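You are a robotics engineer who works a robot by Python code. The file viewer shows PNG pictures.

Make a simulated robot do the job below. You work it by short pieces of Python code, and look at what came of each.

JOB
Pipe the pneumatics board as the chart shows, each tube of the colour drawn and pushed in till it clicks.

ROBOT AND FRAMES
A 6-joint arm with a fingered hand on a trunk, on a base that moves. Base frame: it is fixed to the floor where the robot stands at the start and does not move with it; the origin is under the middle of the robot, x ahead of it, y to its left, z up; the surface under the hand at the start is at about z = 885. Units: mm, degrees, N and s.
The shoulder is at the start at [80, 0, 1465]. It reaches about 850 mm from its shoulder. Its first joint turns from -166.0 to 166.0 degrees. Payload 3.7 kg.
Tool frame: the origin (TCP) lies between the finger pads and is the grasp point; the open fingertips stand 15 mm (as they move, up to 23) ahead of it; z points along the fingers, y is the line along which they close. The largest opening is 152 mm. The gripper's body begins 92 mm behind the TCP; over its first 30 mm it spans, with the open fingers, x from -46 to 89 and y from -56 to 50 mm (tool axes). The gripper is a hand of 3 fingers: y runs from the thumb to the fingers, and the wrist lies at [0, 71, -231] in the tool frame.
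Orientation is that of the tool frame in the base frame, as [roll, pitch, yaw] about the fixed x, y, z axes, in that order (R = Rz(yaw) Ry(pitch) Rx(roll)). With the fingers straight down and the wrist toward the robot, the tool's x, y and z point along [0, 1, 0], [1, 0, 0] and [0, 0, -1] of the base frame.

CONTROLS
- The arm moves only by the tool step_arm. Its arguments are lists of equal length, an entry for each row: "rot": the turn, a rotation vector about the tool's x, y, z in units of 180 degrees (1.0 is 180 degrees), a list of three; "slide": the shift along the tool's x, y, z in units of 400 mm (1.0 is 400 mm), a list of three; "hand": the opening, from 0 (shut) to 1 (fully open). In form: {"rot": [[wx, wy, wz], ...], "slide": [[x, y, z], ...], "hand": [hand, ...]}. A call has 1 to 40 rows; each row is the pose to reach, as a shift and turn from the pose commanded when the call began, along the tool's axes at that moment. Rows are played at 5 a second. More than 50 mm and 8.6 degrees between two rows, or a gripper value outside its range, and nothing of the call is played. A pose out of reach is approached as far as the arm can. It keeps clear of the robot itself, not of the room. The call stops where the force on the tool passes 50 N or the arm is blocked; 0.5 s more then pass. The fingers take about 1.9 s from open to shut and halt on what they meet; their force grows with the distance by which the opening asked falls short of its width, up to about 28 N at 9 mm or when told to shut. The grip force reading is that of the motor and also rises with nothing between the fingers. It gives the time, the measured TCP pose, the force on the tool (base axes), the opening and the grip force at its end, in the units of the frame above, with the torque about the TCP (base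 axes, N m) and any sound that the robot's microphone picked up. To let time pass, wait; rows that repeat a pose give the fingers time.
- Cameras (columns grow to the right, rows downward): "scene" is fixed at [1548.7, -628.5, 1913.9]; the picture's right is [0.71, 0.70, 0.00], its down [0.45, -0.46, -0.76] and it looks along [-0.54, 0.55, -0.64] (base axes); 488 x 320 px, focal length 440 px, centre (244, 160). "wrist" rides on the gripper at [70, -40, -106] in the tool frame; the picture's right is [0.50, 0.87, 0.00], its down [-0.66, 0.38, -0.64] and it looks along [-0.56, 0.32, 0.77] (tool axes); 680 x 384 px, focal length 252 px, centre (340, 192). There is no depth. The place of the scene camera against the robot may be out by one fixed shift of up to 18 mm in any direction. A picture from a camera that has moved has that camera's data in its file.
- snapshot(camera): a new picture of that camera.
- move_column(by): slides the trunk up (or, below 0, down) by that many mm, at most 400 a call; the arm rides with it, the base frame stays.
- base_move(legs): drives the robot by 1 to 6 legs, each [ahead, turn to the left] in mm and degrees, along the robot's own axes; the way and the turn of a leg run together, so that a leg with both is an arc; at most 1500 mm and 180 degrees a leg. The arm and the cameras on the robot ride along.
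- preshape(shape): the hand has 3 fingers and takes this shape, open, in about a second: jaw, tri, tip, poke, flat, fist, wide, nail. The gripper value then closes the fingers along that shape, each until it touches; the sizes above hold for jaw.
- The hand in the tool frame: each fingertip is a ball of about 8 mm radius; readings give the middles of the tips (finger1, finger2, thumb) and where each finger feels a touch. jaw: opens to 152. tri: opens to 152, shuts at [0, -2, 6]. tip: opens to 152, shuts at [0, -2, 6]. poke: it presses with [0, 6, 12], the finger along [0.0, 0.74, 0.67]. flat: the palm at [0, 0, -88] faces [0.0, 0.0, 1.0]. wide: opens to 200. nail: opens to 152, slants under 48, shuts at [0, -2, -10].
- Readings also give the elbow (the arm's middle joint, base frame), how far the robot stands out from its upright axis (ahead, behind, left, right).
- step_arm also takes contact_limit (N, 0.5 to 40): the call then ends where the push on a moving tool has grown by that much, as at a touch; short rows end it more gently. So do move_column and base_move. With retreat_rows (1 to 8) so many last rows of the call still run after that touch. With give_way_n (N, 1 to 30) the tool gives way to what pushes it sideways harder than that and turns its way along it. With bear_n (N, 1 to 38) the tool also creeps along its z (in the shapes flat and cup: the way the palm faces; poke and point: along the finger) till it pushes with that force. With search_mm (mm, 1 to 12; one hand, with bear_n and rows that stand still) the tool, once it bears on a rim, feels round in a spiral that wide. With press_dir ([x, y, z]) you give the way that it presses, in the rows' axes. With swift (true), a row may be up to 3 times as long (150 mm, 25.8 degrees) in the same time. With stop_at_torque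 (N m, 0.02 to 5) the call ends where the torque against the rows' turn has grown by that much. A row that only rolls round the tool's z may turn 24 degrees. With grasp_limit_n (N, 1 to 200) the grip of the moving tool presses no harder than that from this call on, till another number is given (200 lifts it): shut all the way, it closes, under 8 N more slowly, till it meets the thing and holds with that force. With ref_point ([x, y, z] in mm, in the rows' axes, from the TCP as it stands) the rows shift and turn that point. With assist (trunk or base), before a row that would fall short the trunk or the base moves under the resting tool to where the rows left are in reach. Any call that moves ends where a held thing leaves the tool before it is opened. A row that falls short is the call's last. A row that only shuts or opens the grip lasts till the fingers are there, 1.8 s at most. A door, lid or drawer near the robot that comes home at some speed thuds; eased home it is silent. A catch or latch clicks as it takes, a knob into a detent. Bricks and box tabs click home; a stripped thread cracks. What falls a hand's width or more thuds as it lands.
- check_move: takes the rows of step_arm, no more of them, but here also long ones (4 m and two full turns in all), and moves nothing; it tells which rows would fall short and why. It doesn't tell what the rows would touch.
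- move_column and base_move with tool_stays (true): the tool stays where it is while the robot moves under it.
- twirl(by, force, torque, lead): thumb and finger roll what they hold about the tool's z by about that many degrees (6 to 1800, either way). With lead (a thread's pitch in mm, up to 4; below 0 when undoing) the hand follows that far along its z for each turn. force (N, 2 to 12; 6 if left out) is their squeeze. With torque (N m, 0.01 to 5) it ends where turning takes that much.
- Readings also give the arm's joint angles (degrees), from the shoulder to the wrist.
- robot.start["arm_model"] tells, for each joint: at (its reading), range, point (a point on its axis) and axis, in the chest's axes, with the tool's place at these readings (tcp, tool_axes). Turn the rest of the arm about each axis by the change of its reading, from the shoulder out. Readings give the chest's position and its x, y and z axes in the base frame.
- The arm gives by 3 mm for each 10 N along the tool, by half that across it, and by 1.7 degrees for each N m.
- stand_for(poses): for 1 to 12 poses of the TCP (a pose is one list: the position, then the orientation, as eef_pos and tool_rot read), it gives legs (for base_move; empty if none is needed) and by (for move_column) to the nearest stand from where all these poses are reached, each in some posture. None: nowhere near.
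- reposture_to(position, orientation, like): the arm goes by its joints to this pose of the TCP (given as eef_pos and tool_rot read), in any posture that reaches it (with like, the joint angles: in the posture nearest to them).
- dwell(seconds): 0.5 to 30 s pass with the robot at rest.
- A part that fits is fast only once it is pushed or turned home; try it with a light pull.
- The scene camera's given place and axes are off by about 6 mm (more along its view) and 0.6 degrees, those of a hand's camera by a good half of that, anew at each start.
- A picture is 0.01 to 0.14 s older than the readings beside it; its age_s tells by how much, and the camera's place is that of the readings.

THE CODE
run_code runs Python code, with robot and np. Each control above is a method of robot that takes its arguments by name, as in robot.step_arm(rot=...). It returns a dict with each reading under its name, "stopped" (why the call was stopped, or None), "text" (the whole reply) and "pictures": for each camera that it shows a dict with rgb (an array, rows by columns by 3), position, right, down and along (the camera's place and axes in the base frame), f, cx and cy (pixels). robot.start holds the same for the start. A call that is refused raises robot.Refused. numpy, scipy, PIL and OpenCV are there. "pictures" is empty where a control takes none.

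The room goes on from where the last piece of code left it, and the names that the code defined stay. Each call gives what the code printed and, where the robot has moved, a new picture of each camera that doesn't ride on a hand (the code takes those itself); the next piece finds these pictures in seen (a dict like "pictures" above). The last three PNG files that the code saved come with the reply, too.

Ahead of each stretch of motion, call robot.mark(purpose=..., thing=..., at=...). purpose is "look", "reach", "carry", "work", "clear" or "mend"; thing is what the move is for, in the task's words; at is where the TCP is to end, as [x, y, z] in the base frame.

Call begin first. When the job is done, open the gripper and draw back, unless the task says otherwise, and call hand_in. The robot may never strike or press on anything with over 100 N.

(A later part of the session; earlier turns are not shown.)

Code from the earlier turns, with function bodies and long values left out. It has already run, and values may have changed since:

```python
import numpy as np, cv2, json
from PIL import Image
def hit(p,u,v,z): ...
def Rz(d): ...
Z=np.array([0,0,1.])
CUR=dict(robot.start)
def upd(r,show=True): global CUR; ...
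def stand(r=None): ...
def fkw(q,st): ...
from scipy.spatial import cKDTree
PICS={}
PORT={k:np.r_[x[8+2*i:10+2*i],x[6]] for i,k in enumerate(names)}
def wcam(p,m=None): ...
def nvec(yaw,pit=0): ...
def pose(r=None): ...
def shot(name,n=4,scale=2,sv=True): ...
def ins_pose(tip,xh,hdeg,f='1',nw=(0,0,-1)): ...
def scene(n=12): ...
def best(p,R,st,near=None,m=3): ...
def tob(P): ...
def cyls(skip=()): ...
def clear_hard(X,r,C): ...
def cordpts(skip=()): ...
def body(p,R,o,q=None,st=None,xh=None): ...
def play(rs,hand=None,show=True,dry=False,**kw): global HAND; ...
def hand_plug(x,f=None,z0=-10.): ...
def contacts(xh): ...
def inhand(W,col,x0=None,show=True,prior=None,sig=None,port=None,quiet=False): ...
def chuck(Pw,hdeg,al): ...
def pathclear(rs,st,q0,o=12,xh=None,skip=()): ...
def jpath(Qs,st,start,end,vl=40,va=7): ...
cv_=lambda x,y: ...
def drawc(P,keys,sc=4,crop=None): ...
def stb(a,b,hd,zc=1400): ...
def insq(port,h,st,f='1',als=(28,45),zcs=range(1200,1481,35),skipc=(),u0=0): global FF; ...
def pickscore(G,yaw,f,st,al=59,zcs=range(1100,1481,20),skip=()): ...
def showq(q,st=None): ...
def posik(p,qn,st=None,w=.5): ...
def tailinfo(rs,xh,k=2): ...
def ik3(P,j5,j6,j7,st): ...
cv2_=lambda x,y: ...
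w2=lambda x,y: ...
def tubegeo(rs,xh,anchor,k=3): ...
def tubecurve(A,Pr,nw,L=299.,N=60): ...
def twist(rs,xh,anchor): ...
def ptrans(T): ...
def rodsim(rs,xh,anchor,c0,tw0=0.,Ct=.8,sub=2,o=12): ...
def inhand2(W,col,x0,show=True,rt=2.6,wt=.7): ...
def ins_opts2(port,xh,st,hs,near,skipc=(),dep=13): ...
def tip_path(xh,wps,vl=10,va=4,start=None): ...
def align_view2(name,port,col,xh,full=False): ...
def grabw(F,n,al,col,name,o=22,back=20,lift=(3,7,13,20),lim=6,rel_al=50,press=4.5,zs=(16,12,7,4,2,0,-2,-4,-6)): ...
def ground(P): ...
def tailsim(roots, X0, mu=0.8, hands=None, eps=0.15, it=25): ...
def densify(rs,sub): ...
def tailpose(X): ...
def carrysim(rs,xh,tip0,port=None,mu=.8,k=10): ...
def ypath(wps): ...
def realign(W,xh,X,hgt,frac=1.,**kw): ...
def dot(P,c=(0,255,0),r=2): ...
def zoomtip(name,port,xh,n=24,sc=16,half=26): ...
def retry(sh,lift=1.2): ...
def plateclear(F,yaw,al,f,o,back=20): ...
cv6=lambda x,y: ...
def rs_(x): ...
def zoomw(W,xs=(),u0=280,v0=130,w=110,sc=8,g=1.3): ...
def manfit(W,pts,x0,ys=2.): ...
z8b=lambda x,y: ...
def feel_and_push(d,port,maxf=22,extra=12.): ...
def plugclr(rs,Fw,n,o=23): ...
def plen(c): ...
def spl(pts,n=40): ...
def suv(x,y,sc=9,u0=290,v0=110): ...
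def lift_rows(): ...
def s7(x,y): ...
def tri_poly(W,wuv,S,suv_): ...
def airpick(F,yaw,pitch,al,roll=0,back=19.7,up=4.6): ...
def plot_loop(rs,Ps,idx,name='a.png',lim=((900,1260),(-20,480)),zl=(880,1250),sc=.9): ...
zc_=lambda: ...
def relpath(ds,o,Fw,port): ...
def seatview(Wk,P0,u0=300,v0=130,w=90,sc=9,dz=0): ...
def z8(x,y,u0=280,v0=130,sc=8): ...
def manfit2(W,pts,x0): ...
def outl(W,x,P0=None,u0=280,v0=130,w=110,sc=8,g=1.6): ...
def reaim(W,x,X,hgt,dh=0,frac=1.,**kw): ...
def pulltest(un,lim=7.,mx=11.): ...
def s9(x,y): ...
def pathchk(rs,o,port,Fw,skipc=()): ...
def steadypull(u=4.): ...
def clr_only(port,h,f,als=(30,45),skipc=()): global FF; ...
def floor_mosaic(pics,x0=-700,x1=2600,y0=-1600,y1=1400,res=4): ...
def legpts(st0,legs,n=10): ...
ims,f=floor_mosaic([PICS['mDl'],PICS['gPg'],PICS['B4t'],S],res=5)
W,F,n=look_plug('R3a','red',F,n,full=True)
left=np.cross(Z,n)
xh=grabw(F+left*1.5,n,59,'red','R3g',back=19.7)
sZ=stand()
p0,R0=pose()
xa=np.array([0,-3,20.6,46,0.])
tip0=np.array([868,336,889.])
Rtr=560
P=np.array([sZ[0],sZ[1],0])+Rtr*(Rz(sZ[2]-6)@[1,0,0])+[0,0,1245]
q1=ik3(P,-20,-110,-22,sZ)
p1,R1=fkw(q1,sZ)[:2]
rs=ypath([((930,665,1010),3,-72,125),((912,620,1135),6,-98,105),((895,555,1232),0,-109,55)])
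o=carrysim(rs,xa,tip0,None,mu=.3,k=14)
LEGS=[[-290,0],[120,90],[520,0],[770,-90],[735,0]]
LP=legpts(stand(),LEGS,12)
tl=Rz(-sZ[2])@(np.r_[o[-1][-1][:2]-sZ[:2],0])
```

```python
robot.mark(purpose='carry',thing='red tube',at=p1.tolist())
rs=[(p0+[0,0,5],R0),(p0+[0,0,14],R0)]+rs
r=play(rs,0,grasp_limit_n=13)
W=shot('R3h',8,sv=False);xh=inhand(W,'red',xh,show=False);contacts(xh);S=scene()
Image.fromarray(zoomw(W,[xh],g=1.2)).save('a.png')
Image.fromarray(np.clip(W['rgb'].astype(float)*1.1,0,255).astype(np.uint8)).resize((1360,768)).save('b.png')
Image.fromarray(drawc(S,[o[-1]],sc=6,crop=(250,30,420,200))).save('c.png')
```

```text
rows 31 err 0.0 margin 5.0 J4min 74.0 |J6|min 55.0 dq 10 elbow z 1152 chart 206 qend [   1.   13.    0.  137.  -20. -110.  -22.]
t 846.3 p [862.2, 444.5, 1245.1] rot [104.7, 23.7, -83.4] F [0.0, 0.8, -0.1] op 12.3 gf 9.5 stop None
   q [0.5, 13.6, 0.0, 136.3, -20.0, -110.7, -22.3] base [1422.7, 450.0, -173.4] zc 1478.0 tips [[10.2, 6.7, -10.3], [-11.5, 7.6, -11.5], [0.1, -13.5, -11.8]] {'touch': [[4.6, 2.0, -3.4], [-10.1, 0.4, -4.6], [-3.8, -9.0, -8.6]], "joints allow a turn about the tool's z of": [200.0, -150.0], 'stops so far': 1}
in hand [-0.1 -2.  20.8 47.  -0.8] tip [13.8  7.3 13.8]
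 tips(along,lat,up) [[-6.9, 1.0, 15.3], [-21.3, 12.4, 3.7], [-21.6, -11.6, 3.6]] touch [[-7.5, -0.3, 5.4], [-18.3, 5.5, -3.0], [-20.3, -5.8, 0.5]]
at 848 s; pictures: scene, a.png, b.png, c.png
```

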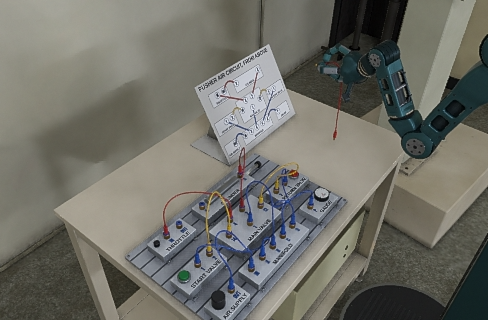

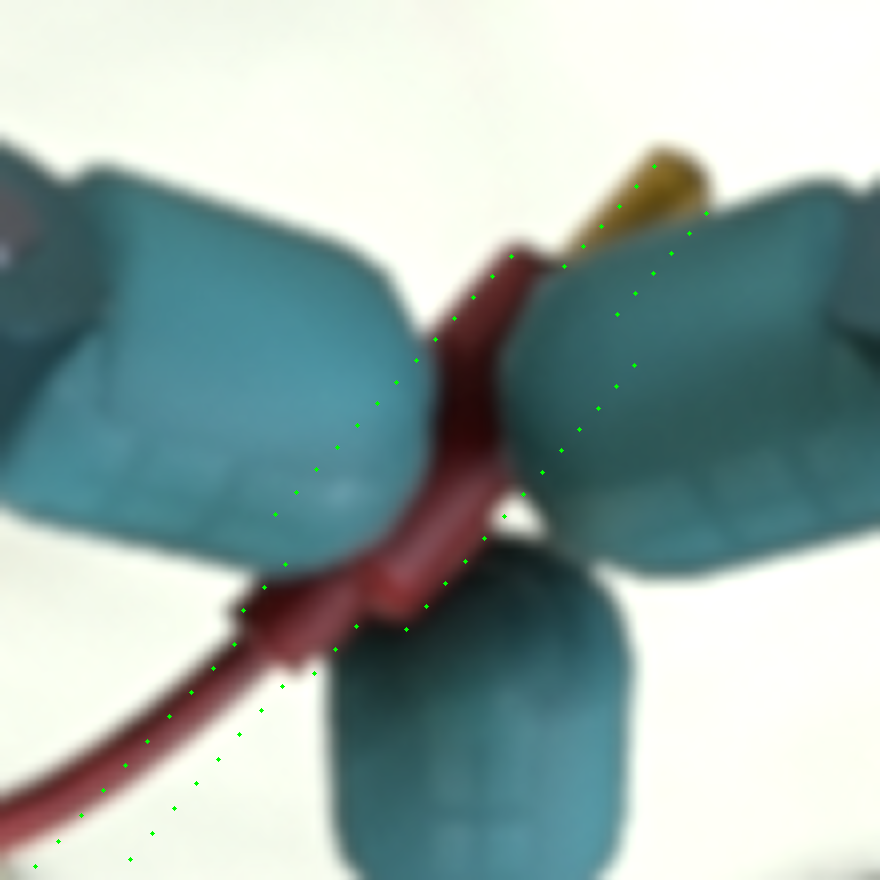

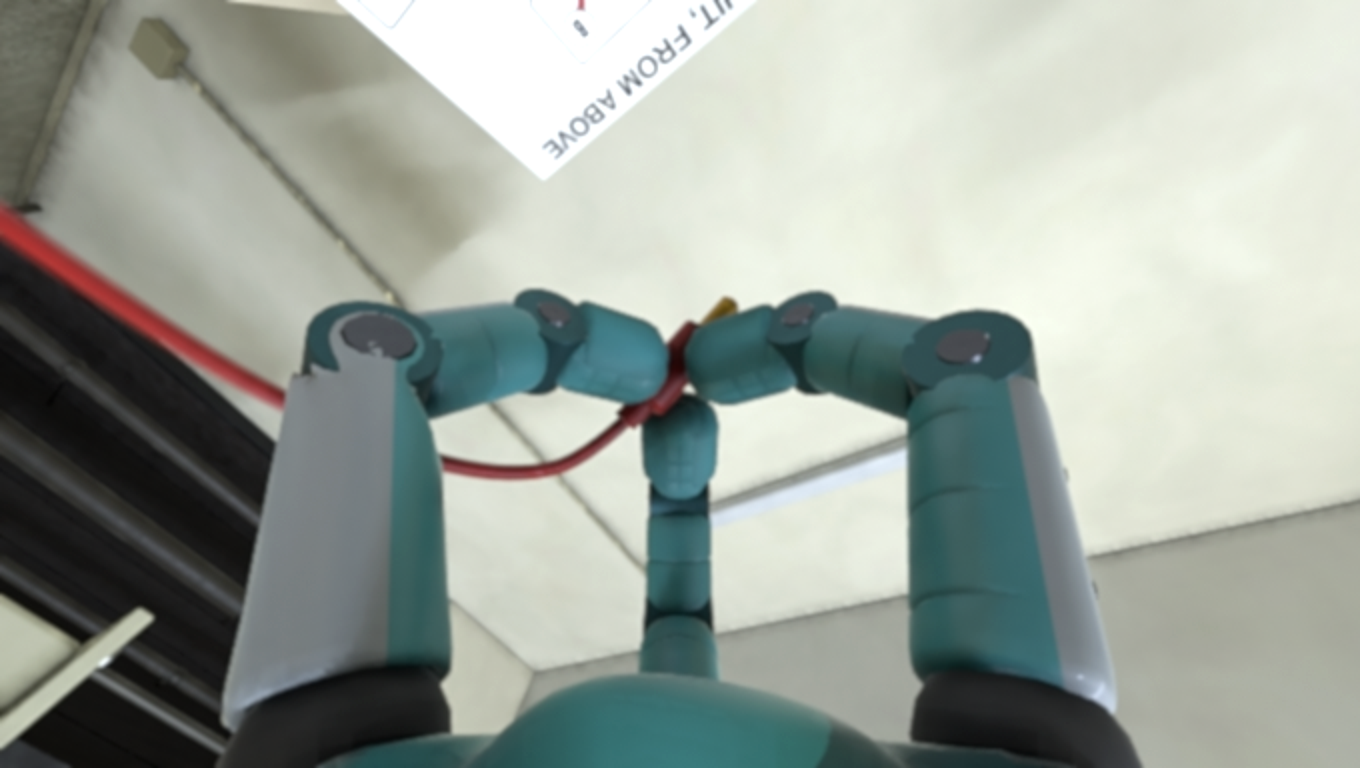

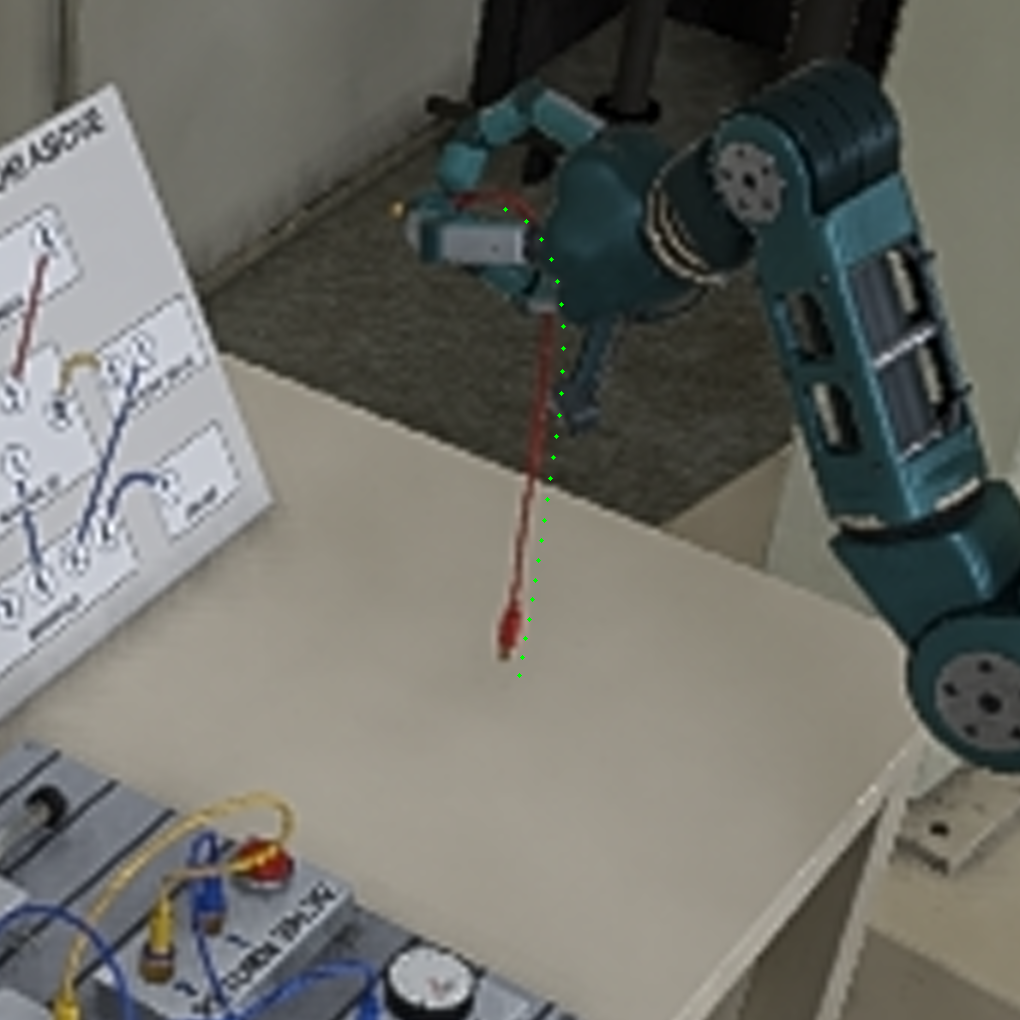

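```python
for uv in ((2,264),(30,245),(55,231),(285,80),(322,52),(2,318),(60,318)): print(uv,hit(S,*uv,0).round())
print(robot.start.keys())
for k,Pk in robot.start['pictures'].items(): print(k,np.round(Pk['position']),np.round(Pk['along'],2))
# which earlier hand-camera pictures see the floor south-west of the table?
tg=np.array([[-200,-700,0],[-400,-400,0],[100,-950,0],[-450,-600,1200],[-100,-1000,1200]],float);c=[]
for k,Pk in PICS.items():
    if 'tp' not in Pk: continue
    cam=wcam(Pk);d=tg-cam['position'];z=d@cam['along'];u=340+252*(d@cam['right'])/z;v=192+252*(d@cam['down'])/z
    m=(z>0)&(u>5)&(u<675)&(v>5)&(v<380);
    if m.sum()>=3: c.append((k,m.astype(int).tolist(),cam['position'].round().tolist()))
print(len(c),c[:25])
Image.fromarray(cv2.resize(S['rgb'],None,fx=3,fy=3,interpolation=cv2.INTER_CUBIC)).save('a.png')
```

```text
(2, 264) [-296. -504.    0.]
(30, 245) [-313. -345.    0.]
(55, 231) [-310. -202.    0.]
(285, 80) [-486. 1990.    0.]
(322, 52) [-579. 2638.    0.]
(2, 318) [   7. -632.    0.]
(60, 318) [ 198. -441.    0.]
dict_keys(['stopped', 'text', 'clock', 'eef_pos', 'tool_rot', 'ft_force', 'moment', 'opening', 'gripper_force', 'shape', 'fingertips', 'joint angles', 'elbow', 'trunk travel left (down, up)', 'robot x, y, heading', 'stands out', 'chest position', 'chest axes', 'pictures', 'arm_model'])
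scene [1549. -628. 1914.] [-0.54  0.55 -0.64]
wrist [ 386.  495. 1235.] [ 0.32 -0.56 -0.76]
79 [('w0', [1, 1, 1, 0, 0], [385.0, 495.0, 1236.0]), ('w27', [1, 1, 1, 1, 1], [1072.0, -82.0, 1048.0]), ('w28', [1, 1, 1, 1, 1], [1077.0, -86.0, 1022.0]), ('w29', [1, 1, 1, 1, 1], [1075.0, -87.0, 1010.0]), ('w30', [1, 1, 1, 1, 1], [1076.0, -86.0, 1001.0]), ('w31', [1, 1, 1, 1, 1], [1076.0, -85.0, 1003.0]), ('w32', [1, 1, 1, 1, 1], [1115.0, -89.0, 1053.0]), ('w41', [1, 1, 1, 0, 0], [525.0, 124.0, 1023.0]), ('g2a', [1, 1, 1, 0, 0], [524.0, 124.0, 1003.0]), ('g2c', [1, 1, 1, 0, 0], [524.0, 123.0, 1025.0]), ('w42', [1, 1, 1, 0, 0], [526.0, 110.0, 1063.0]), ('w43', [1, 1, 1, 0, 0], [525.0, 110.0, 1293.0]), ('w44', [1, 1, 1, 0, 0], [526.0, 111.0, 1405.0]), ('w49', [1, 1, 1, 0, 0], [706.0, -1.0, 1022.0]), ('g3a', [1, 1, 1, 0, 0], [710.0, 7.0, 1003.0]), ('g3b', [1, 1, 1, 0, 0], [709.0, 5.0, 1002.0]), ('g3c', [1, 1, 1, 0, 0], [709.0, 5.0, 1002.0]), ('g3d', [1, 1, 1, 0, 0], [710.0, 6.0, 1036.0]), ('w50', [1, 1, 1, 0, 0], [706.0, 14.0, 1005.0]), ('g4a', [1, 1, 1, 0, 0], [704.0, 11.0, 1004.0]), ('g4b', [1, 1, 1, 0, 0], [706.0, 11.0, 1003.0]), ('g4c', [1, 1, 1, 0, 0], [706.0, 10.0, 1026.0]), ('w60', [1, 1, 1, 0, 0], [847.0, 127.0, 1280.0]), ('w61', [1, 1, 1, 0, 0], [876.0, 107.0, 1155.0]), ('w62', [1, 1, 1, 1, 1], [1096.0, 44.0, 1015.0])]
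at 848 s; pictures: a.png
```

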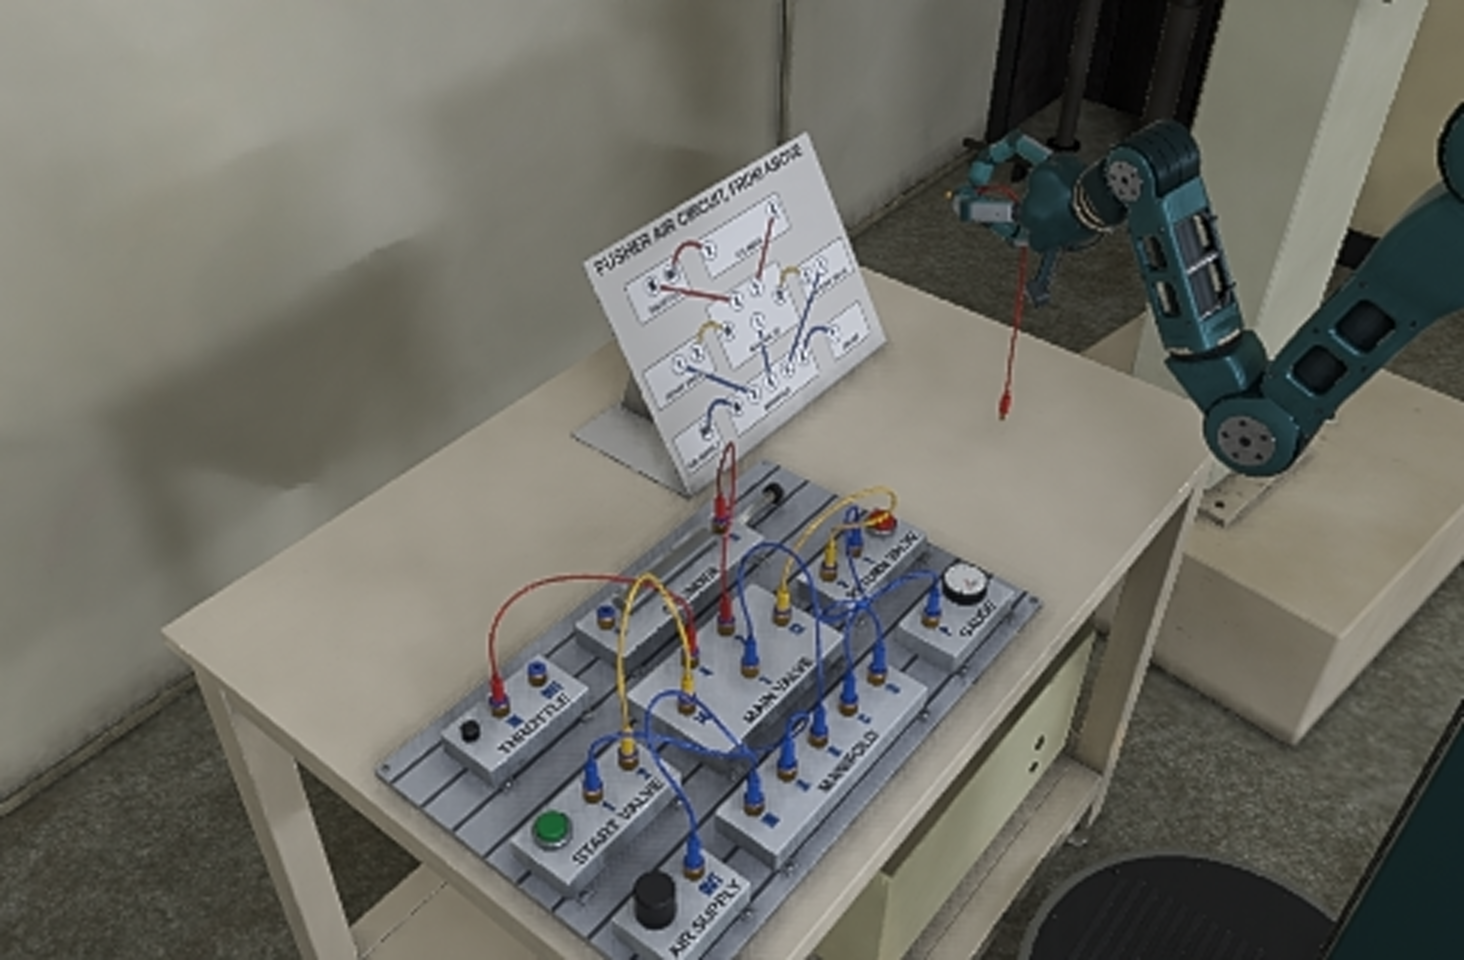

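```python
print('wall a',[tob(hit(S,*uv,0)).round() for uv in ((2,264),(30,245),(55,231),(285,80))])
qT=np.array(CUR['joint angles'],float);qT[0]=22
def drive_check(st0,legs,q,tail=(487,-117,935)):
    LP=legpts(st0,legs,10);tl=Rz(-(q[0]-0.5))@np.array(tail,float);C=cyls();KD=cKDTree(cordpts());out=[]
    for i,(x,y,hd) in enumerate(LP):
        s_=(x,y,hd,1478);pp,RR,_=fkw(q,s_);X_,r_=body(pp,RR,12,q,s_);T=np.r_[x,y,0]+Rz(hd)@tl;TX=np.array([T+[0,0,z] for z in range(0,300,20)])
        B=tob(np.array([x,y,0]));dd=np.maximum([-537,-320]-B,B-[200,755]);gap=np.linalg.norm(np.maximum(dd,0))
        out.append((gap,(tob(X_)[:,0]-r_).min()+1290,clear_hard(X_,r_,C).min(),clear_hard(TX,np.full(len(TX),6),C).min(),KD.query(TX)[0].min()))
    out=np.array(out)
    for k in range(len(legs)): print(legs[k],'base-table,hand-wall,arm,tail,tail-cord',out[k*10:k*10+10].min(0).round(),tob(np.r_[LP[k*10+9][:2],0]).round(),round(LP[k*10+9][2]%360,1))
    print('tail end',tob(T).round())
LEGS=[[-250,0],[120,90],[520,0],[745,-90],[720,0],[555,-90],[135,-58]]
drive_check(stand(),LEGS,qT)
```

```text
wall a [array([-1314.,  -385.]), array([-1315.,  -225.]), array([-1298.,   -83.]), array([-1255.,  2115.])]
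[-250, 0] base-table,hand-wall,arm,tail,tail-cord [ 316. 1282.  242.   45.  482.] [741. 397.] 186.6
[120, 90] base-table,hand-wall,arm,tail,tail-cord [ 466. 1441.  250.   42.  110.] [666. 319.] 276.6
[520, 0] base-table,hand-wall,arm,tail,tail-cord [ 466. 1713.  399.  186.  286.] [ 674. -201.] 276.6
[745, -90] base-table,hand-wall,arm,tail,tail-cord [363. 973. 345.  90. 219.] [ 206. -683.] 186.6
[720, 0] base-table,hand-wall,arm,tail,tail-cord [364. 253. 345.  91. 248.] [-514. -694.] 186.6
[555, -90] base-table,hand-wall,arm,tail,tail-cord [337. 224. 260.  69. 444.] [-873. -346.] 96.6
[135, -58] base-table,hand-wall,arm,tail,tail-cord [275. 393. 155.  45. 153.] [-812. -232.] 38.6
tail end [-311. -250.]
at 848 s; pictures: none, as the robot has not moved
```

```python
sZ=stand();q0=np.array(CUR['joint angles'],float);p0,R0=pose();c=np.r_[sZ[:2],0]
rs=[(c+Rz(-a)@(p0-c),Rz(-a)@R0) for a in (3,7,11.5,16,19.5,21.5)]
robot.mark(purpose='carry',thing='red tube to the cylinder',at=[824,-47,987])
r=play(rs,0)
r=upd(robot.base_move(legs=[[-250,0],[120,90],[520,0],[745,-90],[720,0]]))
W=shot('R3i',8,sv=False);xh=inhand(W,'red',xh,show=False);contacts(xh);S=scene();print(tob(np.r_[stand()[:2],0]))
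Image.fromarray(zoomw(W,[xh],g=1.2)).save('a.png')
Image.fromarray(np.clip(W['rgb'].astype(float)*1.1,0,255).astype(np.uint8)).resize((1360,768)).save('b.png')
```

```text
rows 6 err 0.0 margin 5.0 J4min 135.0 |J6|min 109.0 dq 6 elbow z 1153 chart 322 qend [  29.   14.    0.  135.  -16. -109.  -25.]
t 849.4 p [898.3, 650.5, 1246.5] rot [104.4, 23.8, -105.4] F [-0.8, 0.3, -0.8] op 12.2 gf 6.2 stop None
   q [27.6, 14.2, 0.0, 134.9, -16.1, -108.9, -24.8] base [1422.7, 450.0, -173.4] zc 1478.0 tips [[9.3, 5.4, -10.9], [-11.5, 7.6, -11.5], [0.3, -12.6, -11.2]] {'touch': [None, [-9.9, -0.4, -5.1], [-4.3, -8.3, -9.4]], "joints allow a turn about the tool's z of": [200.0, -140.0], 'stops so far': 1}
t 873.0 p [-7.5, -492.3, 1246.0] rot [104.4, 23.7, -106.4] F [-0.1, -0.2, 0.0] op 10.7 gf 9.0 stop None
   q [27.5, 14.2, 0.0, 134.9, -16.3, -108.9, -24.6] base [514.2, -695.7, -174.8] zc 1477.8 tips [[5.9, 3.7, -13.9], [-11.5, 7.6, -11.5], [-0.1, -13.3, -9.6]] {'touch': [[-0.1, -0.2, -7.7], [-9.4, -0.5, -4.6], [-3.5, -9.1, -6.7]], 'stops so far': 1, 'cut short': 'leg 4'}
in hand [-0.2 -4.6 20.5 59.7 -0.2] tip [16.4  9.1 10.4]
 tips(along,lat,up) [[-10.4, 0.5, 15.0], [-20.6, 12.5, 6.3], [-20.1, -11.3, 4.4]] touch [[-13.5, 0.1, 6.1], [-19.0, 4.4, -0.8], [-19.3, -6.0, 1.5]]
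[-527.02150577 -656.65257384]
at 875 s; pictures: scene, a.png, b.png
```

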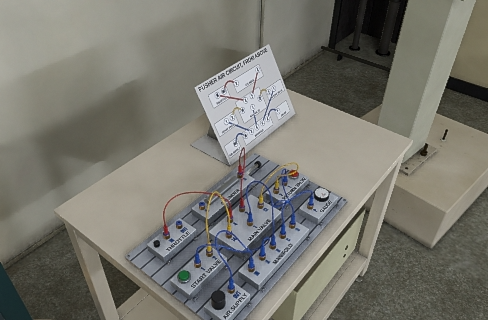

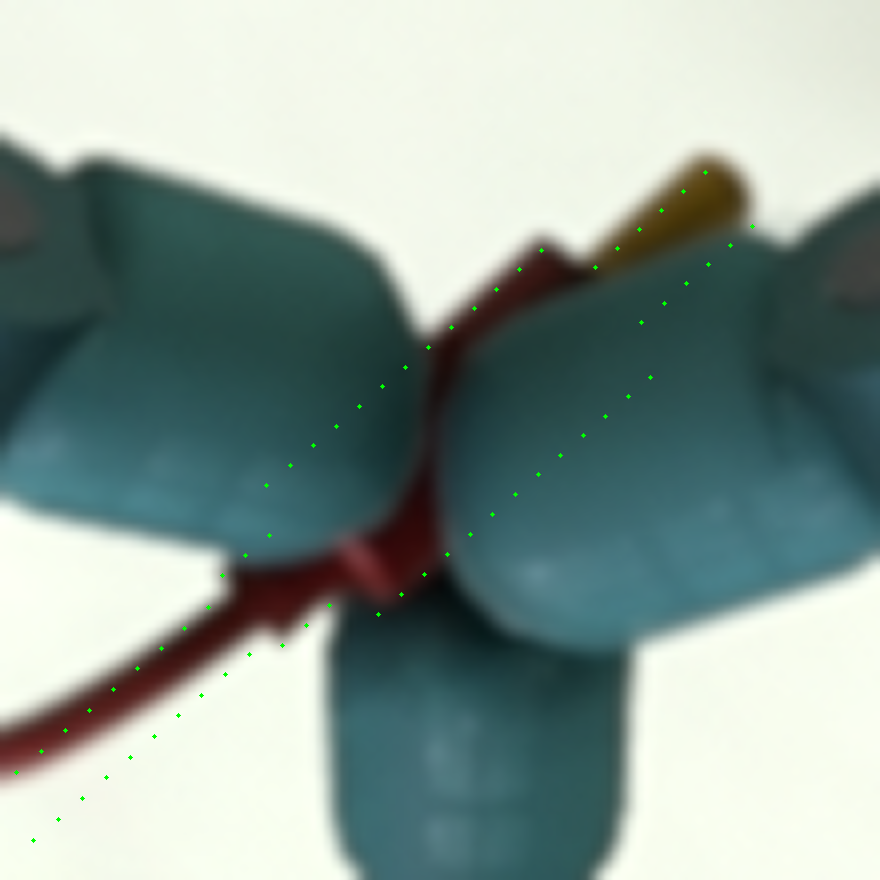

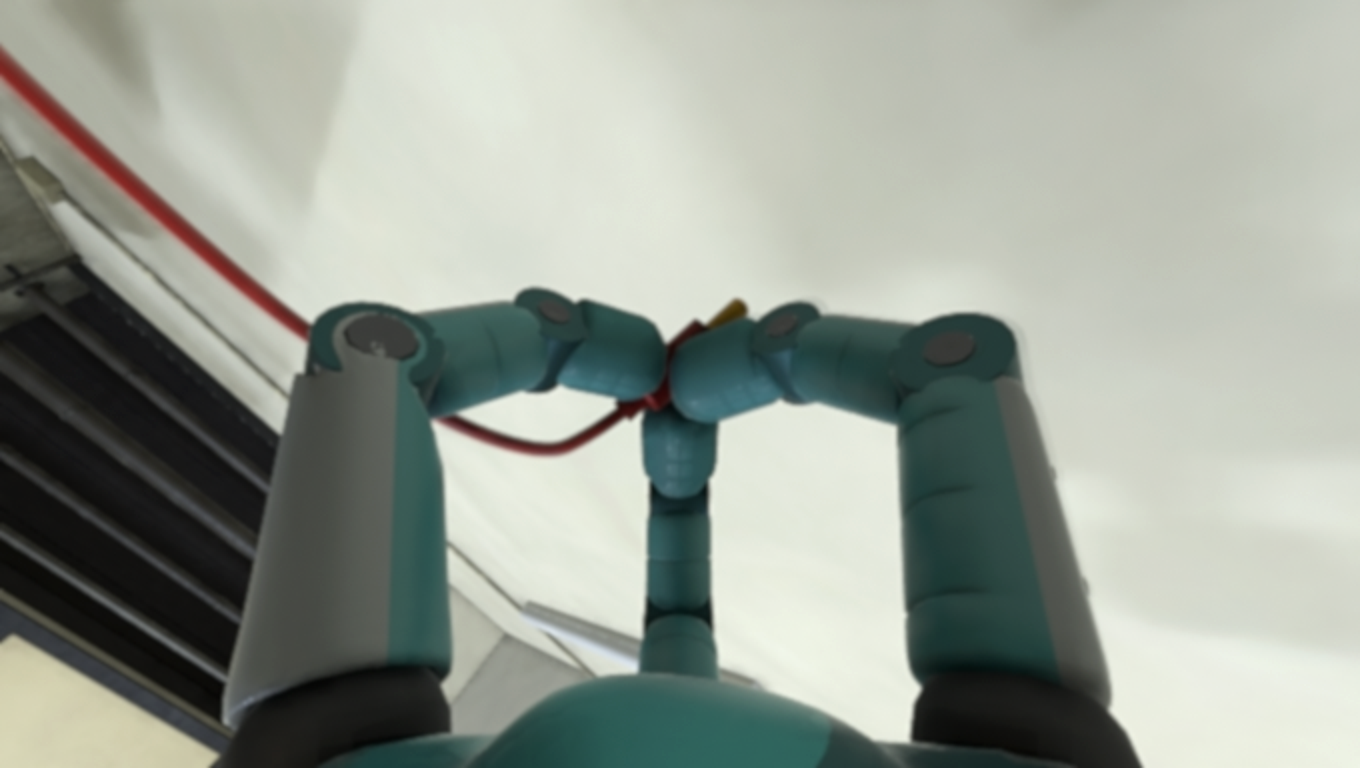

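```python
print(CUR['text'])
qT=np.array(CUR['joint angles'],float)
def drive_check2(legs):
    q=qT.copy();st0=stand();pp,RR=pose();LP=legpts(st0,legs,10);C=cyls();KD=cKDTree(cordpts());out=[]
    T0=pp+RR@(fkw(q1,(1422.7,450,-173.4,1478))[1].T@(np.array([915,505,938.])-p1));tl=Rz(-st0[2])@(T0-np.r_[st0[:2],0])
    for i,(x,y,hd) in enumerate(LP):
        s_=(x,y,hd,1478);pp,RR,_=fkw(q,s_);X_,r_=body(pp,RR,12,q,s_);T=np.r_[x,y,0]+Rz(hd)@tl;TX=np.array([T+[0,0,z] for z in range(0,300,20)])
        B=tob(np.array([x,y,0]));dd=np.maximum([-537,-320]-B,B-[200,755]);gap=np.linalg.norm(np.maximum(dd,0))
        out.append((gap,(tob(X_)[:,0]-r_).min()+1290,clear_hard(X_,r_,C).min(),clear_hard(TX,np.full(len(TX),6),C).min(),KD.query(TX)[0].min()))
    out=np.array(out)
    for k in range(len(legs)): print(legs[k],'base-table,hand-wall,arm,tail,tail-cord',out[k*10:k*10+10].min(0).round(),tob(np.r_[LP[k*10+9][:2],0]).round(),round(LP[k*10+9][2]%360,1))
    print('tail end',tob(T).round(),T.round(),'tcp',pp.round());return tuple(LP[-1])+(1478,)
sE=drive_check2([[15,0],[555,-88.5],[110,-58]])
zz=range(1130,1481,35)
for s_ in (sE,sE[:2]+(15,1478),stb(-835,-200,33),stb(-835,-160,33)):
    print(tob(np.r_[s_[:2],0]).round(),round(s_[2]%360),'cyA',[(h,f(insq('cyA',h,s_,'1',als=(35,55),zcs=zz))) for h in (345,0,20)] if (f:=lambda r_:r_ and r_[:2]) else 0,'thOUT',[(h,f(insq('thOUT',h,s_,'1',zcs=zz))) for h in (45,60)])
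    print('     tail',[(yaw,(pickscore(PORT['cyA'][:2]+205*nvec(yaw)[:2],yaw,'1',s_,zcs=range(1120,1481,40)) or [None])[:3]) for yaw in (195,205,215,225,235,245)])
```

```text
clock: 873.0
eef_pos: [-7.5, -492.3, 1246.0]
tool_rot: [104.4, 23.7, -106.4]
ft_force: [-0.1, -0.2, 0.0]
moment: [0.0, 0.02, -0.02]
opening: 10.7
gripper_force: 9.0
shape: nail
fingertips: [[5.9, 3.7, -13.9], [-11.5, 7.6, -11.5], [-0.1, -13.3, -9.6]]
touch: [[-0.1, -0.2, -7.7], [-9.4, -0.5, -4.6], [-3.5, -9.1, -6.7]]
joint angles: [27.5, 14.2, 0.0, 134.9, -16.3, -108.9, -24.6]
elbow: [324.6, -662.5, 1154.9]
trunk travel left (down, up): [-838.0, 2.0]
robot x, y, heading: [514.2, -695.7, -174.8]
stands out: [516.0, 268.0, 304.0, 304.0]
chest position: [515.3, -698.3, 1477.8]
chest axes: [[-0.9961, -0.0878, 0.0], [0.0878, -0.9961, 0.0001], [0.0, 0.0001, 1.0]]
stops so far: 1
cut short: leg 4
[15, 0] base-table,hand-wall,arm,tail,tail-cord [337. 235. 370. 416. 804.] [-542. -657.] 185.2
[555, -88.5] base-table,hand-wall,arm,tail,tail-cord [337. 216. 252. 100. 475.] [-898. -303.] 96.7
[110, -58] base-table,hand-wall,arm,tail,tail-cord [312. 372. 144.  48. 171.] [-849. -210.] 38.7
tail end [-340. -211.] [ 656. -234.  938.] tcp [ 700. -166. 1247.]
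[-849. -210.] 39 cyA [(345, (31, 1235)), (0, (48, 1270)), (20, (60, 1270))] thOUT [(45, (37, 1270)), (60, (6, 1200))]
     tail [(195, (19, 1360, [14, 49, -103, -125])), (205, (28, 1360, [17, 56, -99, -137])), (215, (37, 1360, [20, 59, -93, -148])), (225, (27, 1400, [22, 49, -78, -154])), (235, (14, 1400, [25, 46, -70, -164])), (245, (12, 1160, [28, 78, -102, 165]))]
[-849. -210.] 15 cyA [(345, (28, 1270)), (0, (47, 1270)), (20, (57, 1270))] thOUT [(45, (44, 1340)), (60, (9, 1235))]
     tail [(195, (15, 1360, [-13, 50, -106, -122])), (205, (23, 1360, [-10, 56, -101, -134])), (215, (35, 1360, [-8, 60, -96, -146])), (225, (29, 1400, [-5, 51, -81, -151])), (235, (18, 1400, [-2, 50, -74, -162])), (245, (8, 1160, [1, 81, -105, 167]))]
[-836. -200.] 39 cyA [(345, (33, 1270)), (0, (52, 1270)), (20, (61, 1305))] thOUT [(45, (34, 1270)), (60, (6, 1200))]
     tail [(195, (24, 1400, [15, 46, -98, -122])), (205, (30, 1400, [18, 52, -93, -134])), (215, (36, 1360, [20, 65, -95, -151])), (225, (29, 1400, [23, 56, -80, -156])), (235, (17, 1440, [26, 39, -63, -160])), (245, (11, 1200, [29, 81, -99, 165]))]
[-836. -160.] 39 cyA [(345, (40, 1305)), (0, (55, 1270)), (20, (64, 1305))] thOUT [(45, (26, 1235)), (60, (-21, 1130))]
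     tail [(195, (30, 1400, [20, 52, -98, -127])), (205, (34, 1400, [22, 56, -93, -139])), (215, (36, 1400, [25, 58, -86, -150])), (225, (23, 1440, [28, 45, -70, -155])), (235, (11, 1440, [31, 41, -61, -165])), (245, (18, 1200, [33, 81, -98, 162]))]
at 875 s; pictures: none, as the robot has not moved
```

```python
S0=robot.start['pictures']['scene']['rgb'].astype(np.float32);S1=S['rgb'].astype(np.float32)
g=lambda a:cv2.cvtColor(a,cv2.COLOR_RGB2GRAY)
for nme,(x0,y0,x1,y1) in dict(chart=(190,40,300,150),nearcorner=(45,190,110,260),farcorner=(380,125,425,175),buttons=(160,255,235,315),drawer=(300,215,390,300)).items():
    a,b=g(S0)[y0:y1,x0:x1],g(S1)[y0:y1,x0:x1];Wm=np.eye(2,3,dtype=np.float32)
    try: cc,Wm=cv2.findTransformECC(a,b,Wm,cv2.MOTION_TRANSLATION);print(nme,round(cc,3),Wm[:,2].round(2))
    except Exception as e: print(nme,'fail')
Image.fromarray(np.vstack([cv2.resize(S0,None,fx=2,fy=2),cv2.resize(S1,None,fx=2,fy=2)]).clip(0,255).astype(np.uint8)).save('a.png')
```

```text
chart 0.985 [ 0.01 -0.01]
nearcorner 0.854 [ 0.74 -0.55]
farcorner 0.915 [-0.06 -0.  ]
buttons 0.964 [ 0.07 -0.03]
drawer 1.0 [ 0.01 -0.01]
at 875 s; pictures: a.png
```

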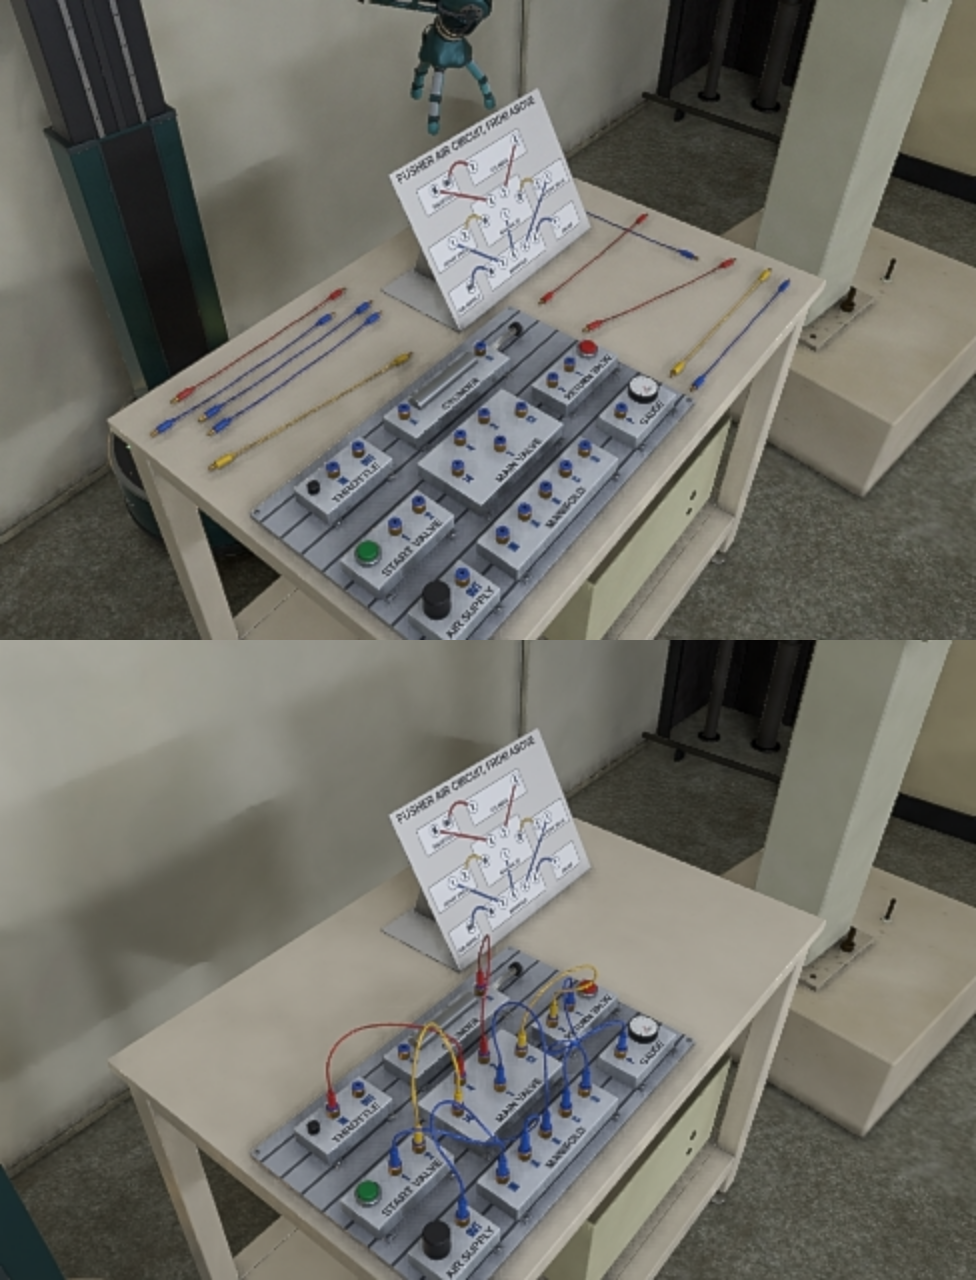

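```python
LG=[[15,0],[548,-88.5],[120,-58]];drive_check2(LG)
robot.mark(purpose='carry',thing='red tube to the cylinder',at=[824,-47,987])
r=upd(robot.base_move(legs=LG))
W=shot('R3j',8,sv=False);xh=inhand(W,'red',xh,show=False);contacts(xh);S=scene();print(tob(np.r_[stand()[:2],0]))
Image.fromarray(zoomw(W,[xh],g=1.2)).save('a.png')
Image.fromarray(cv2.resize(S['rgb'][20:290,40:300],None,fx=4,fy=4,interpolation=cv2.INTER_CUBIC)).save('b.png')
```

```text
[15, 0] base-table,hand-wall,arm,tail,tail-cord [337. 235. 370. 416. 804.] [-542. -657.] 185.2
[548, -88.5] base-table,hand-wall,arm,tail,tail-cord [337. 217. 248.  96. 470.] [-894. -308.] 96.7
[120, -58] base-table,hand-wall,arm,tail,tail-cord [303. 377. 142.  48. 161.] [-840. -206.] 38.7
tail end [-331. -207.] [ 664. -229.  938.] tcp [ 709. -161. 1247.]
t 882.8 p [720.6, -172.5, 1246.6] rot [104.3, 23.7, 105.8] F [0.0, 0.0, -0.7] op 9.6 gf 8.3 stop None
   q [27.5, 14.2, 0.0, 134.9, -16.3, -108.9, -24.6] base [164.7, -281.4, 37.6] zc 1477.0 tips [[5.9, 3.7, -13.9], [-12.5, 7.3, -10.3], [0.0, -12.9, -10.7]] {'touch': [[0.9, 0.6, -7.7], [-10.0, -0.4, -2.9], [-3.5, -8.9, -7.7]], 'stops so far': 1, 'cut short': 'leg 2'}
in hand [-0.  -5.2 20.9 64.1 -0.3] tip [17.7 10.   9. ]
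 tips(along,lat,up) [[-10.1, 0.3, 14.8], [-21.3, 12.6, 5.4], [-20.7, -11.2, 6.0]] touch [[-12.7, 0.1, 6.6], [-19.5, 4.7, -2.0], [-20.3, -6.0, 2.9]]
[-833.55939493 -209.62990941]
at 885 s; pictures: scene, a.png, b.png
```

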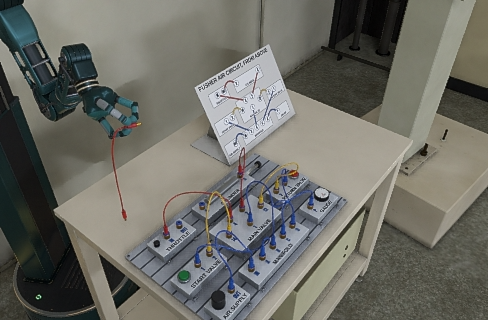

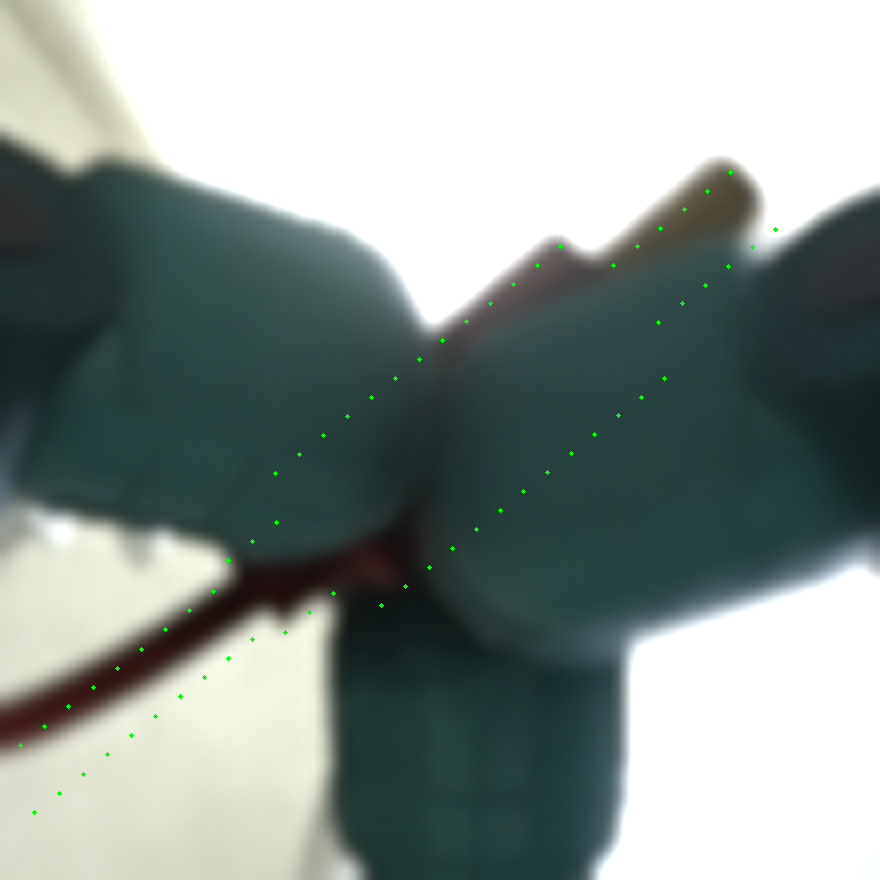

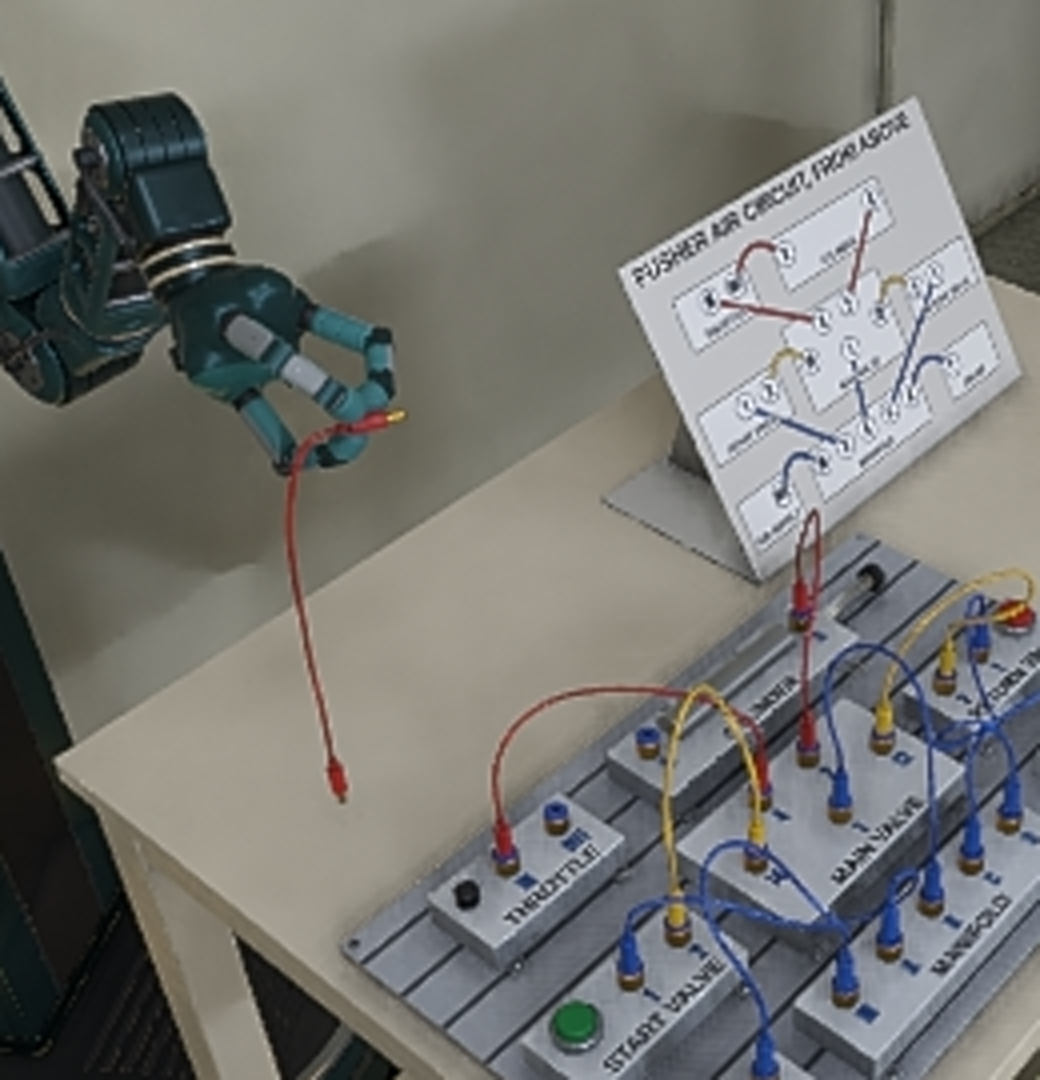

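```python
st=stand();print(st)
for al in (40,62):
  for zc in (1290,1340,1380):
    print(al,zc);ins_opts2('cyA',np.array([0,-4,20.8,al,0]),st[:3]+(zc,),(345,355,5,15),np.array([20,30,0,80,-40,-80,-50.]),dep=8)
KD=cKDTree(cordpts());C=cyls(skip=('cyA',))
for zc in (1250,1290,1340):
  for h in (350,0,10,20):
    p_,R_=chuck(PORT['cyA']+Z*17,h,12);q=best(p_,R_,st[:3]+(zc,))
    if q is None: print(zc,h,None);continue
    X_,r_=body(p_-[0,0,7],R_,20,q,st[:3]+(zc,));c=clear_hard(X_,r_,C);k=KD.query(X_)[0]-r_
    print('chuck',zc,h,q.round(),c.min().round(),c.argmin(),k.min().round(),k.argmin())
```

```text
(164.7, -281.4, 37.6, 1477.0)
40 1290
345 [4, 45, 0, 60, -67, -92, -69] [-95. -76.] hard 14.0 10 {'R1': (19, 15)}
355 [6, 39, 0, 72, -63, -84, -79] [-88. -86.] hard 17.0 11 {'R1': (13, 8)}
5 [8, 34, 0, 81, -57, -76, -88] [-81. -95.] hard 18.0 11 {'R1': (9, 3)}
15 [12, 31, 0, 87, -48, -69, -98] [ -74. -104.] hard 18.0 11 {'R1': (4, -3)}
40 1340
345 [4, 44, 0, 51, -67, -88, -59] [-91. -68.] hard 14.0 10 {'R1': (19, 15)}
355 [6, 37, 0, 64, -64, -80, -70] [-84. -78.] hard 17.0 11 {'R1': (13, 8)}
5 [8, 32, 0, 74, -59, -71, -80] [-76. -88.] hard 18.0 11 {'R1': (9, 3)}
15 [12, 29, 0, 80, -51, -62, -90] [-68. -98.] hard 18.0 11 {'R1': (4, -3)}
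40 1380
345 [4, 46, 0, 38, -68, -84, -50] [-88. -61.] hard 14.0 10 {'R1': (19, 15)}
355 [6, 37, 0, 56, -66, -76, -62] [-80. -71.] hard 17.0 11 {'R1': (13, 8)}
5 [8, 32, 0, 66, -62, -67, -72] [-72. -81.] hard 18.0 11 {'R1': (9, 3)}
15 [12, 28, 0, 73, -55, -58, -83] [-63. -91.] hard 18.0 11 {'R1': (4, -3)}
62 1290
345 [1, 38, 0, 58, -85, -86, -46] [-87. -55.] hard 1.0 11 {'R1': (33, 23)}
355 [3, 31, 0, 71, -82, -75, -53] [-76. -63.] hard 2.0 11 {'R1': (25, 16)}
5 [6, 25, 0, 81, -77, -63, -60] [-65. -70.] hard 2.0 11 {'R1': (18, 10)}
15 [11, 21, 0, 87, -68, -51, -68] [-54. -78.] hard 2.0 11 {'R1': (13, 2)}
62 1340
345 [1, 40, 0, 43, -86, -85, -33] [-86. -45.] hard 1.0 11 {'R1': (33, 23)}
355 [3, 31, 0, 60, -85, -74, -42] [-75. -52.] hard 2.0 11 {'R1': (25, 16)}
5 [6, 24, 0, 71, -82, -61, -49] [-63. -59.] hard 2.0 11 {'R1': (18, 10)}
15 [11, 20, 0, 78, -77, -48, -55] [-50. -67.] hard 2.0 11 {'R1': (13, 2)}
62 1380
345 None
355 [3, 33, 0, 47, -88, -73, -31] [-74. -43.] hard 2.0 11 {'R1': (25, 16)}
5 [6, 25, 0, 60, -87, -60, -38] [-61. -50.] hard 2.0 11 {'R1': (18, 10)}
15 [11, 21, 0, 68, -85, -46, -43] [-48. -56.] hard 2.0 11 {'R1': (13, 2)}
chuck 1250 350 [ 11.  66.   0.  39. -47. -97. -89.] 14.0 18 -1.0 7
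chuck 1250 0 [  12.   60.    0.   51.  -45.  -94. -101.] 13.0 18 -3.0 8
chuck 1250 10 [  13.   57.    0.   59.  -41.  -91. -111.] 12.0 18 -6.0 8
chuck 1250 20 [  14.   54.    0.   65.  -36.  -87. -121.] 12.0 18 -8.0 8
chuck 1290 350 [ 11.  65.   0.  33. -47. -92. -84.] 14.0 18 -1.0 7
chuck 1290 0 [ 12.  58.   0.  47. -45. -90. -97.] 13.0 18 -3.0 8
chuck 1290 10 [  13.   54.    0.   55.  -41.  -86. -107.] 12.0 18 -6.0 8
chuck 1290 20 [  14.   51.    0.   62.  -36.  -82. -118.] 12.0 18 -8.0 8
1340 350 None
chuck 1340 0 [ 12.  58.   0.  37. -45. -83. -89.] 13.0 18 -3.0 8
chuck 1340 10 [  13.   53.    0.   48.  -42.  -79. -101.] 12.0 18 -6.0 8
chuck 1340 20 [  14.   49.    0.   55.  -37.  -75. -113.] 12.0 18 -8.0 8
at 885 s; pictures: none, as the robot has not moved
```

```python
HH=2;ZC=1330;sH=stand();sL=sH[:3]+(ZC,);dzc=sH[3]-ZC
xa=np.array([0,-4.5,20.8,56,0.]);p0,R0=pose();q0=np.array(CUR['joint angles'],float)
p1,R1=ins_pose(PORT['cyA']+[0,0,24],xa,HH);q1=best(p1,R1,sL,np.array([6,24,0,71,-82,-61,-49.]));showq(q1,sL)
def build(wpsH,wpsL):
    QH=[q0]+[ik3(*a,sH) for a in wpsH]
    for q in QH[1:]: showq(q,sH)
    eH=fkw(QH[-1],sH)[:2];rsH=jpath(QH,sH,(p0,R0),eH,30,7);pathclear(rsH,sH,q0,12,xa)
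    col=[(eH[0]-[0,0,z],eH[1]) for z in np.linspace(0,dzc,8)[1:]]
    QL=[QH[-1]]+[ik3(*a,sL) for a in wpsL]+[q1]
    for q in QL[1:]: showq(q,sL)
    rsL=jpath(QL,sL,col[-1],(p1,R1),30,7);pathclear(rsL,sL,QH[-1],12,xa)
    o=carrysim([(p0,R0)]*3+rsH+col+rsL,xa,np.array([668,-240,930.]),'cyA',mu=.3,k=12);print(np.round(o[-7][::3]).astype(int).tolist())
    return rsH,rsL
rsH,rsL=build([((660,-200,1205),-26,-111,-30),((650,-170,1160),-42,-105,-42)],[((735,-85,1010),-62,-84,-54)])
```

```text
[6, 28, 0, 79, -73, -69, -66] [824. -47. 988.] [ 0.83  0.03 -0.56]
[25, 5, 0, 142, -26, -111, -30] [ 660. -200. 1205.] [ 0.94  0.09 -0.33]
[14, 1, 0, 135, -42, -105, -42] [ 650. -170. 1160.] [ 0.89  0.1  -0.45]
 hard [235, 239, 245, 250, 249, 240, 234, 231]
 cord [224, 229, 230, 226, 219, 209, 202, 198]
 J4 135.0 141.0 J6 -111.0 -105.0 J7 -42.0 -25.0 err 0.0 rows 8
[4, 13, 0, 109, -62, -84, -54] [ 735.  -85. 1010.] [ 0.89  0.11 -0.44]
[6, 28, 0, 79, -73, -69, -66] [824. -47. 988.] [ 0.83  0.03 -0.56]
 hard [83, 83, 83, 84, 87, 87, 68, 49, 32, 25, 23]
 cord [141, 125, 111, 99, 87, 68, 50, 34, 21, 12, 9]
 J4 79.0 133.0 J6 -103.0 -69.0 J7 -66.0 -43.0 err 0.0 rows 11
   [713, -193, 1246] [682, -247, 959] b -227 yaw 177 pitch -89
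   [672, -211, 1222] [643, -273, 939] b -249 yaw 264 pitch -89
   [642, -205, 1186] [611, -283, 918] b -256 yaw 261 pitch -89
   [645, -187, 1135] [609, -297, 914] b -270 yaw 82 pitch -65
   [645, -187, 1072] [547, -301, 890] b -268 yaw 176 pitch -5
   [657, -174, 1027] [477, -334, 889] b -293 yaw 203 pitch 0
   [706, -118, 1031] [540, -300, 892] b -265 yaw 216 pitch -10
   [764, -76, 1024] [615, -262, 893] b -235 yaw 215 pitch -12
   [824, -47, 1010] [687, -232, 893] b -212 yaw 214 pitch -13
   [824, -47, 1010] [687, -232, 893] b -212 yaw 214 pitch -13
   [824, -47, 974] [672, -248, 889] b -227 yaw 225 pitch 0
[[824, -51, 1023], [818, -88, 1037], [807, -123, 1016], [793, -148, 984], [774, -168, 952], [749, -188, 923], [719, -210, 904], [684, -233, 892]]
at 885 s; pictures: none, as the robot has not moved
```

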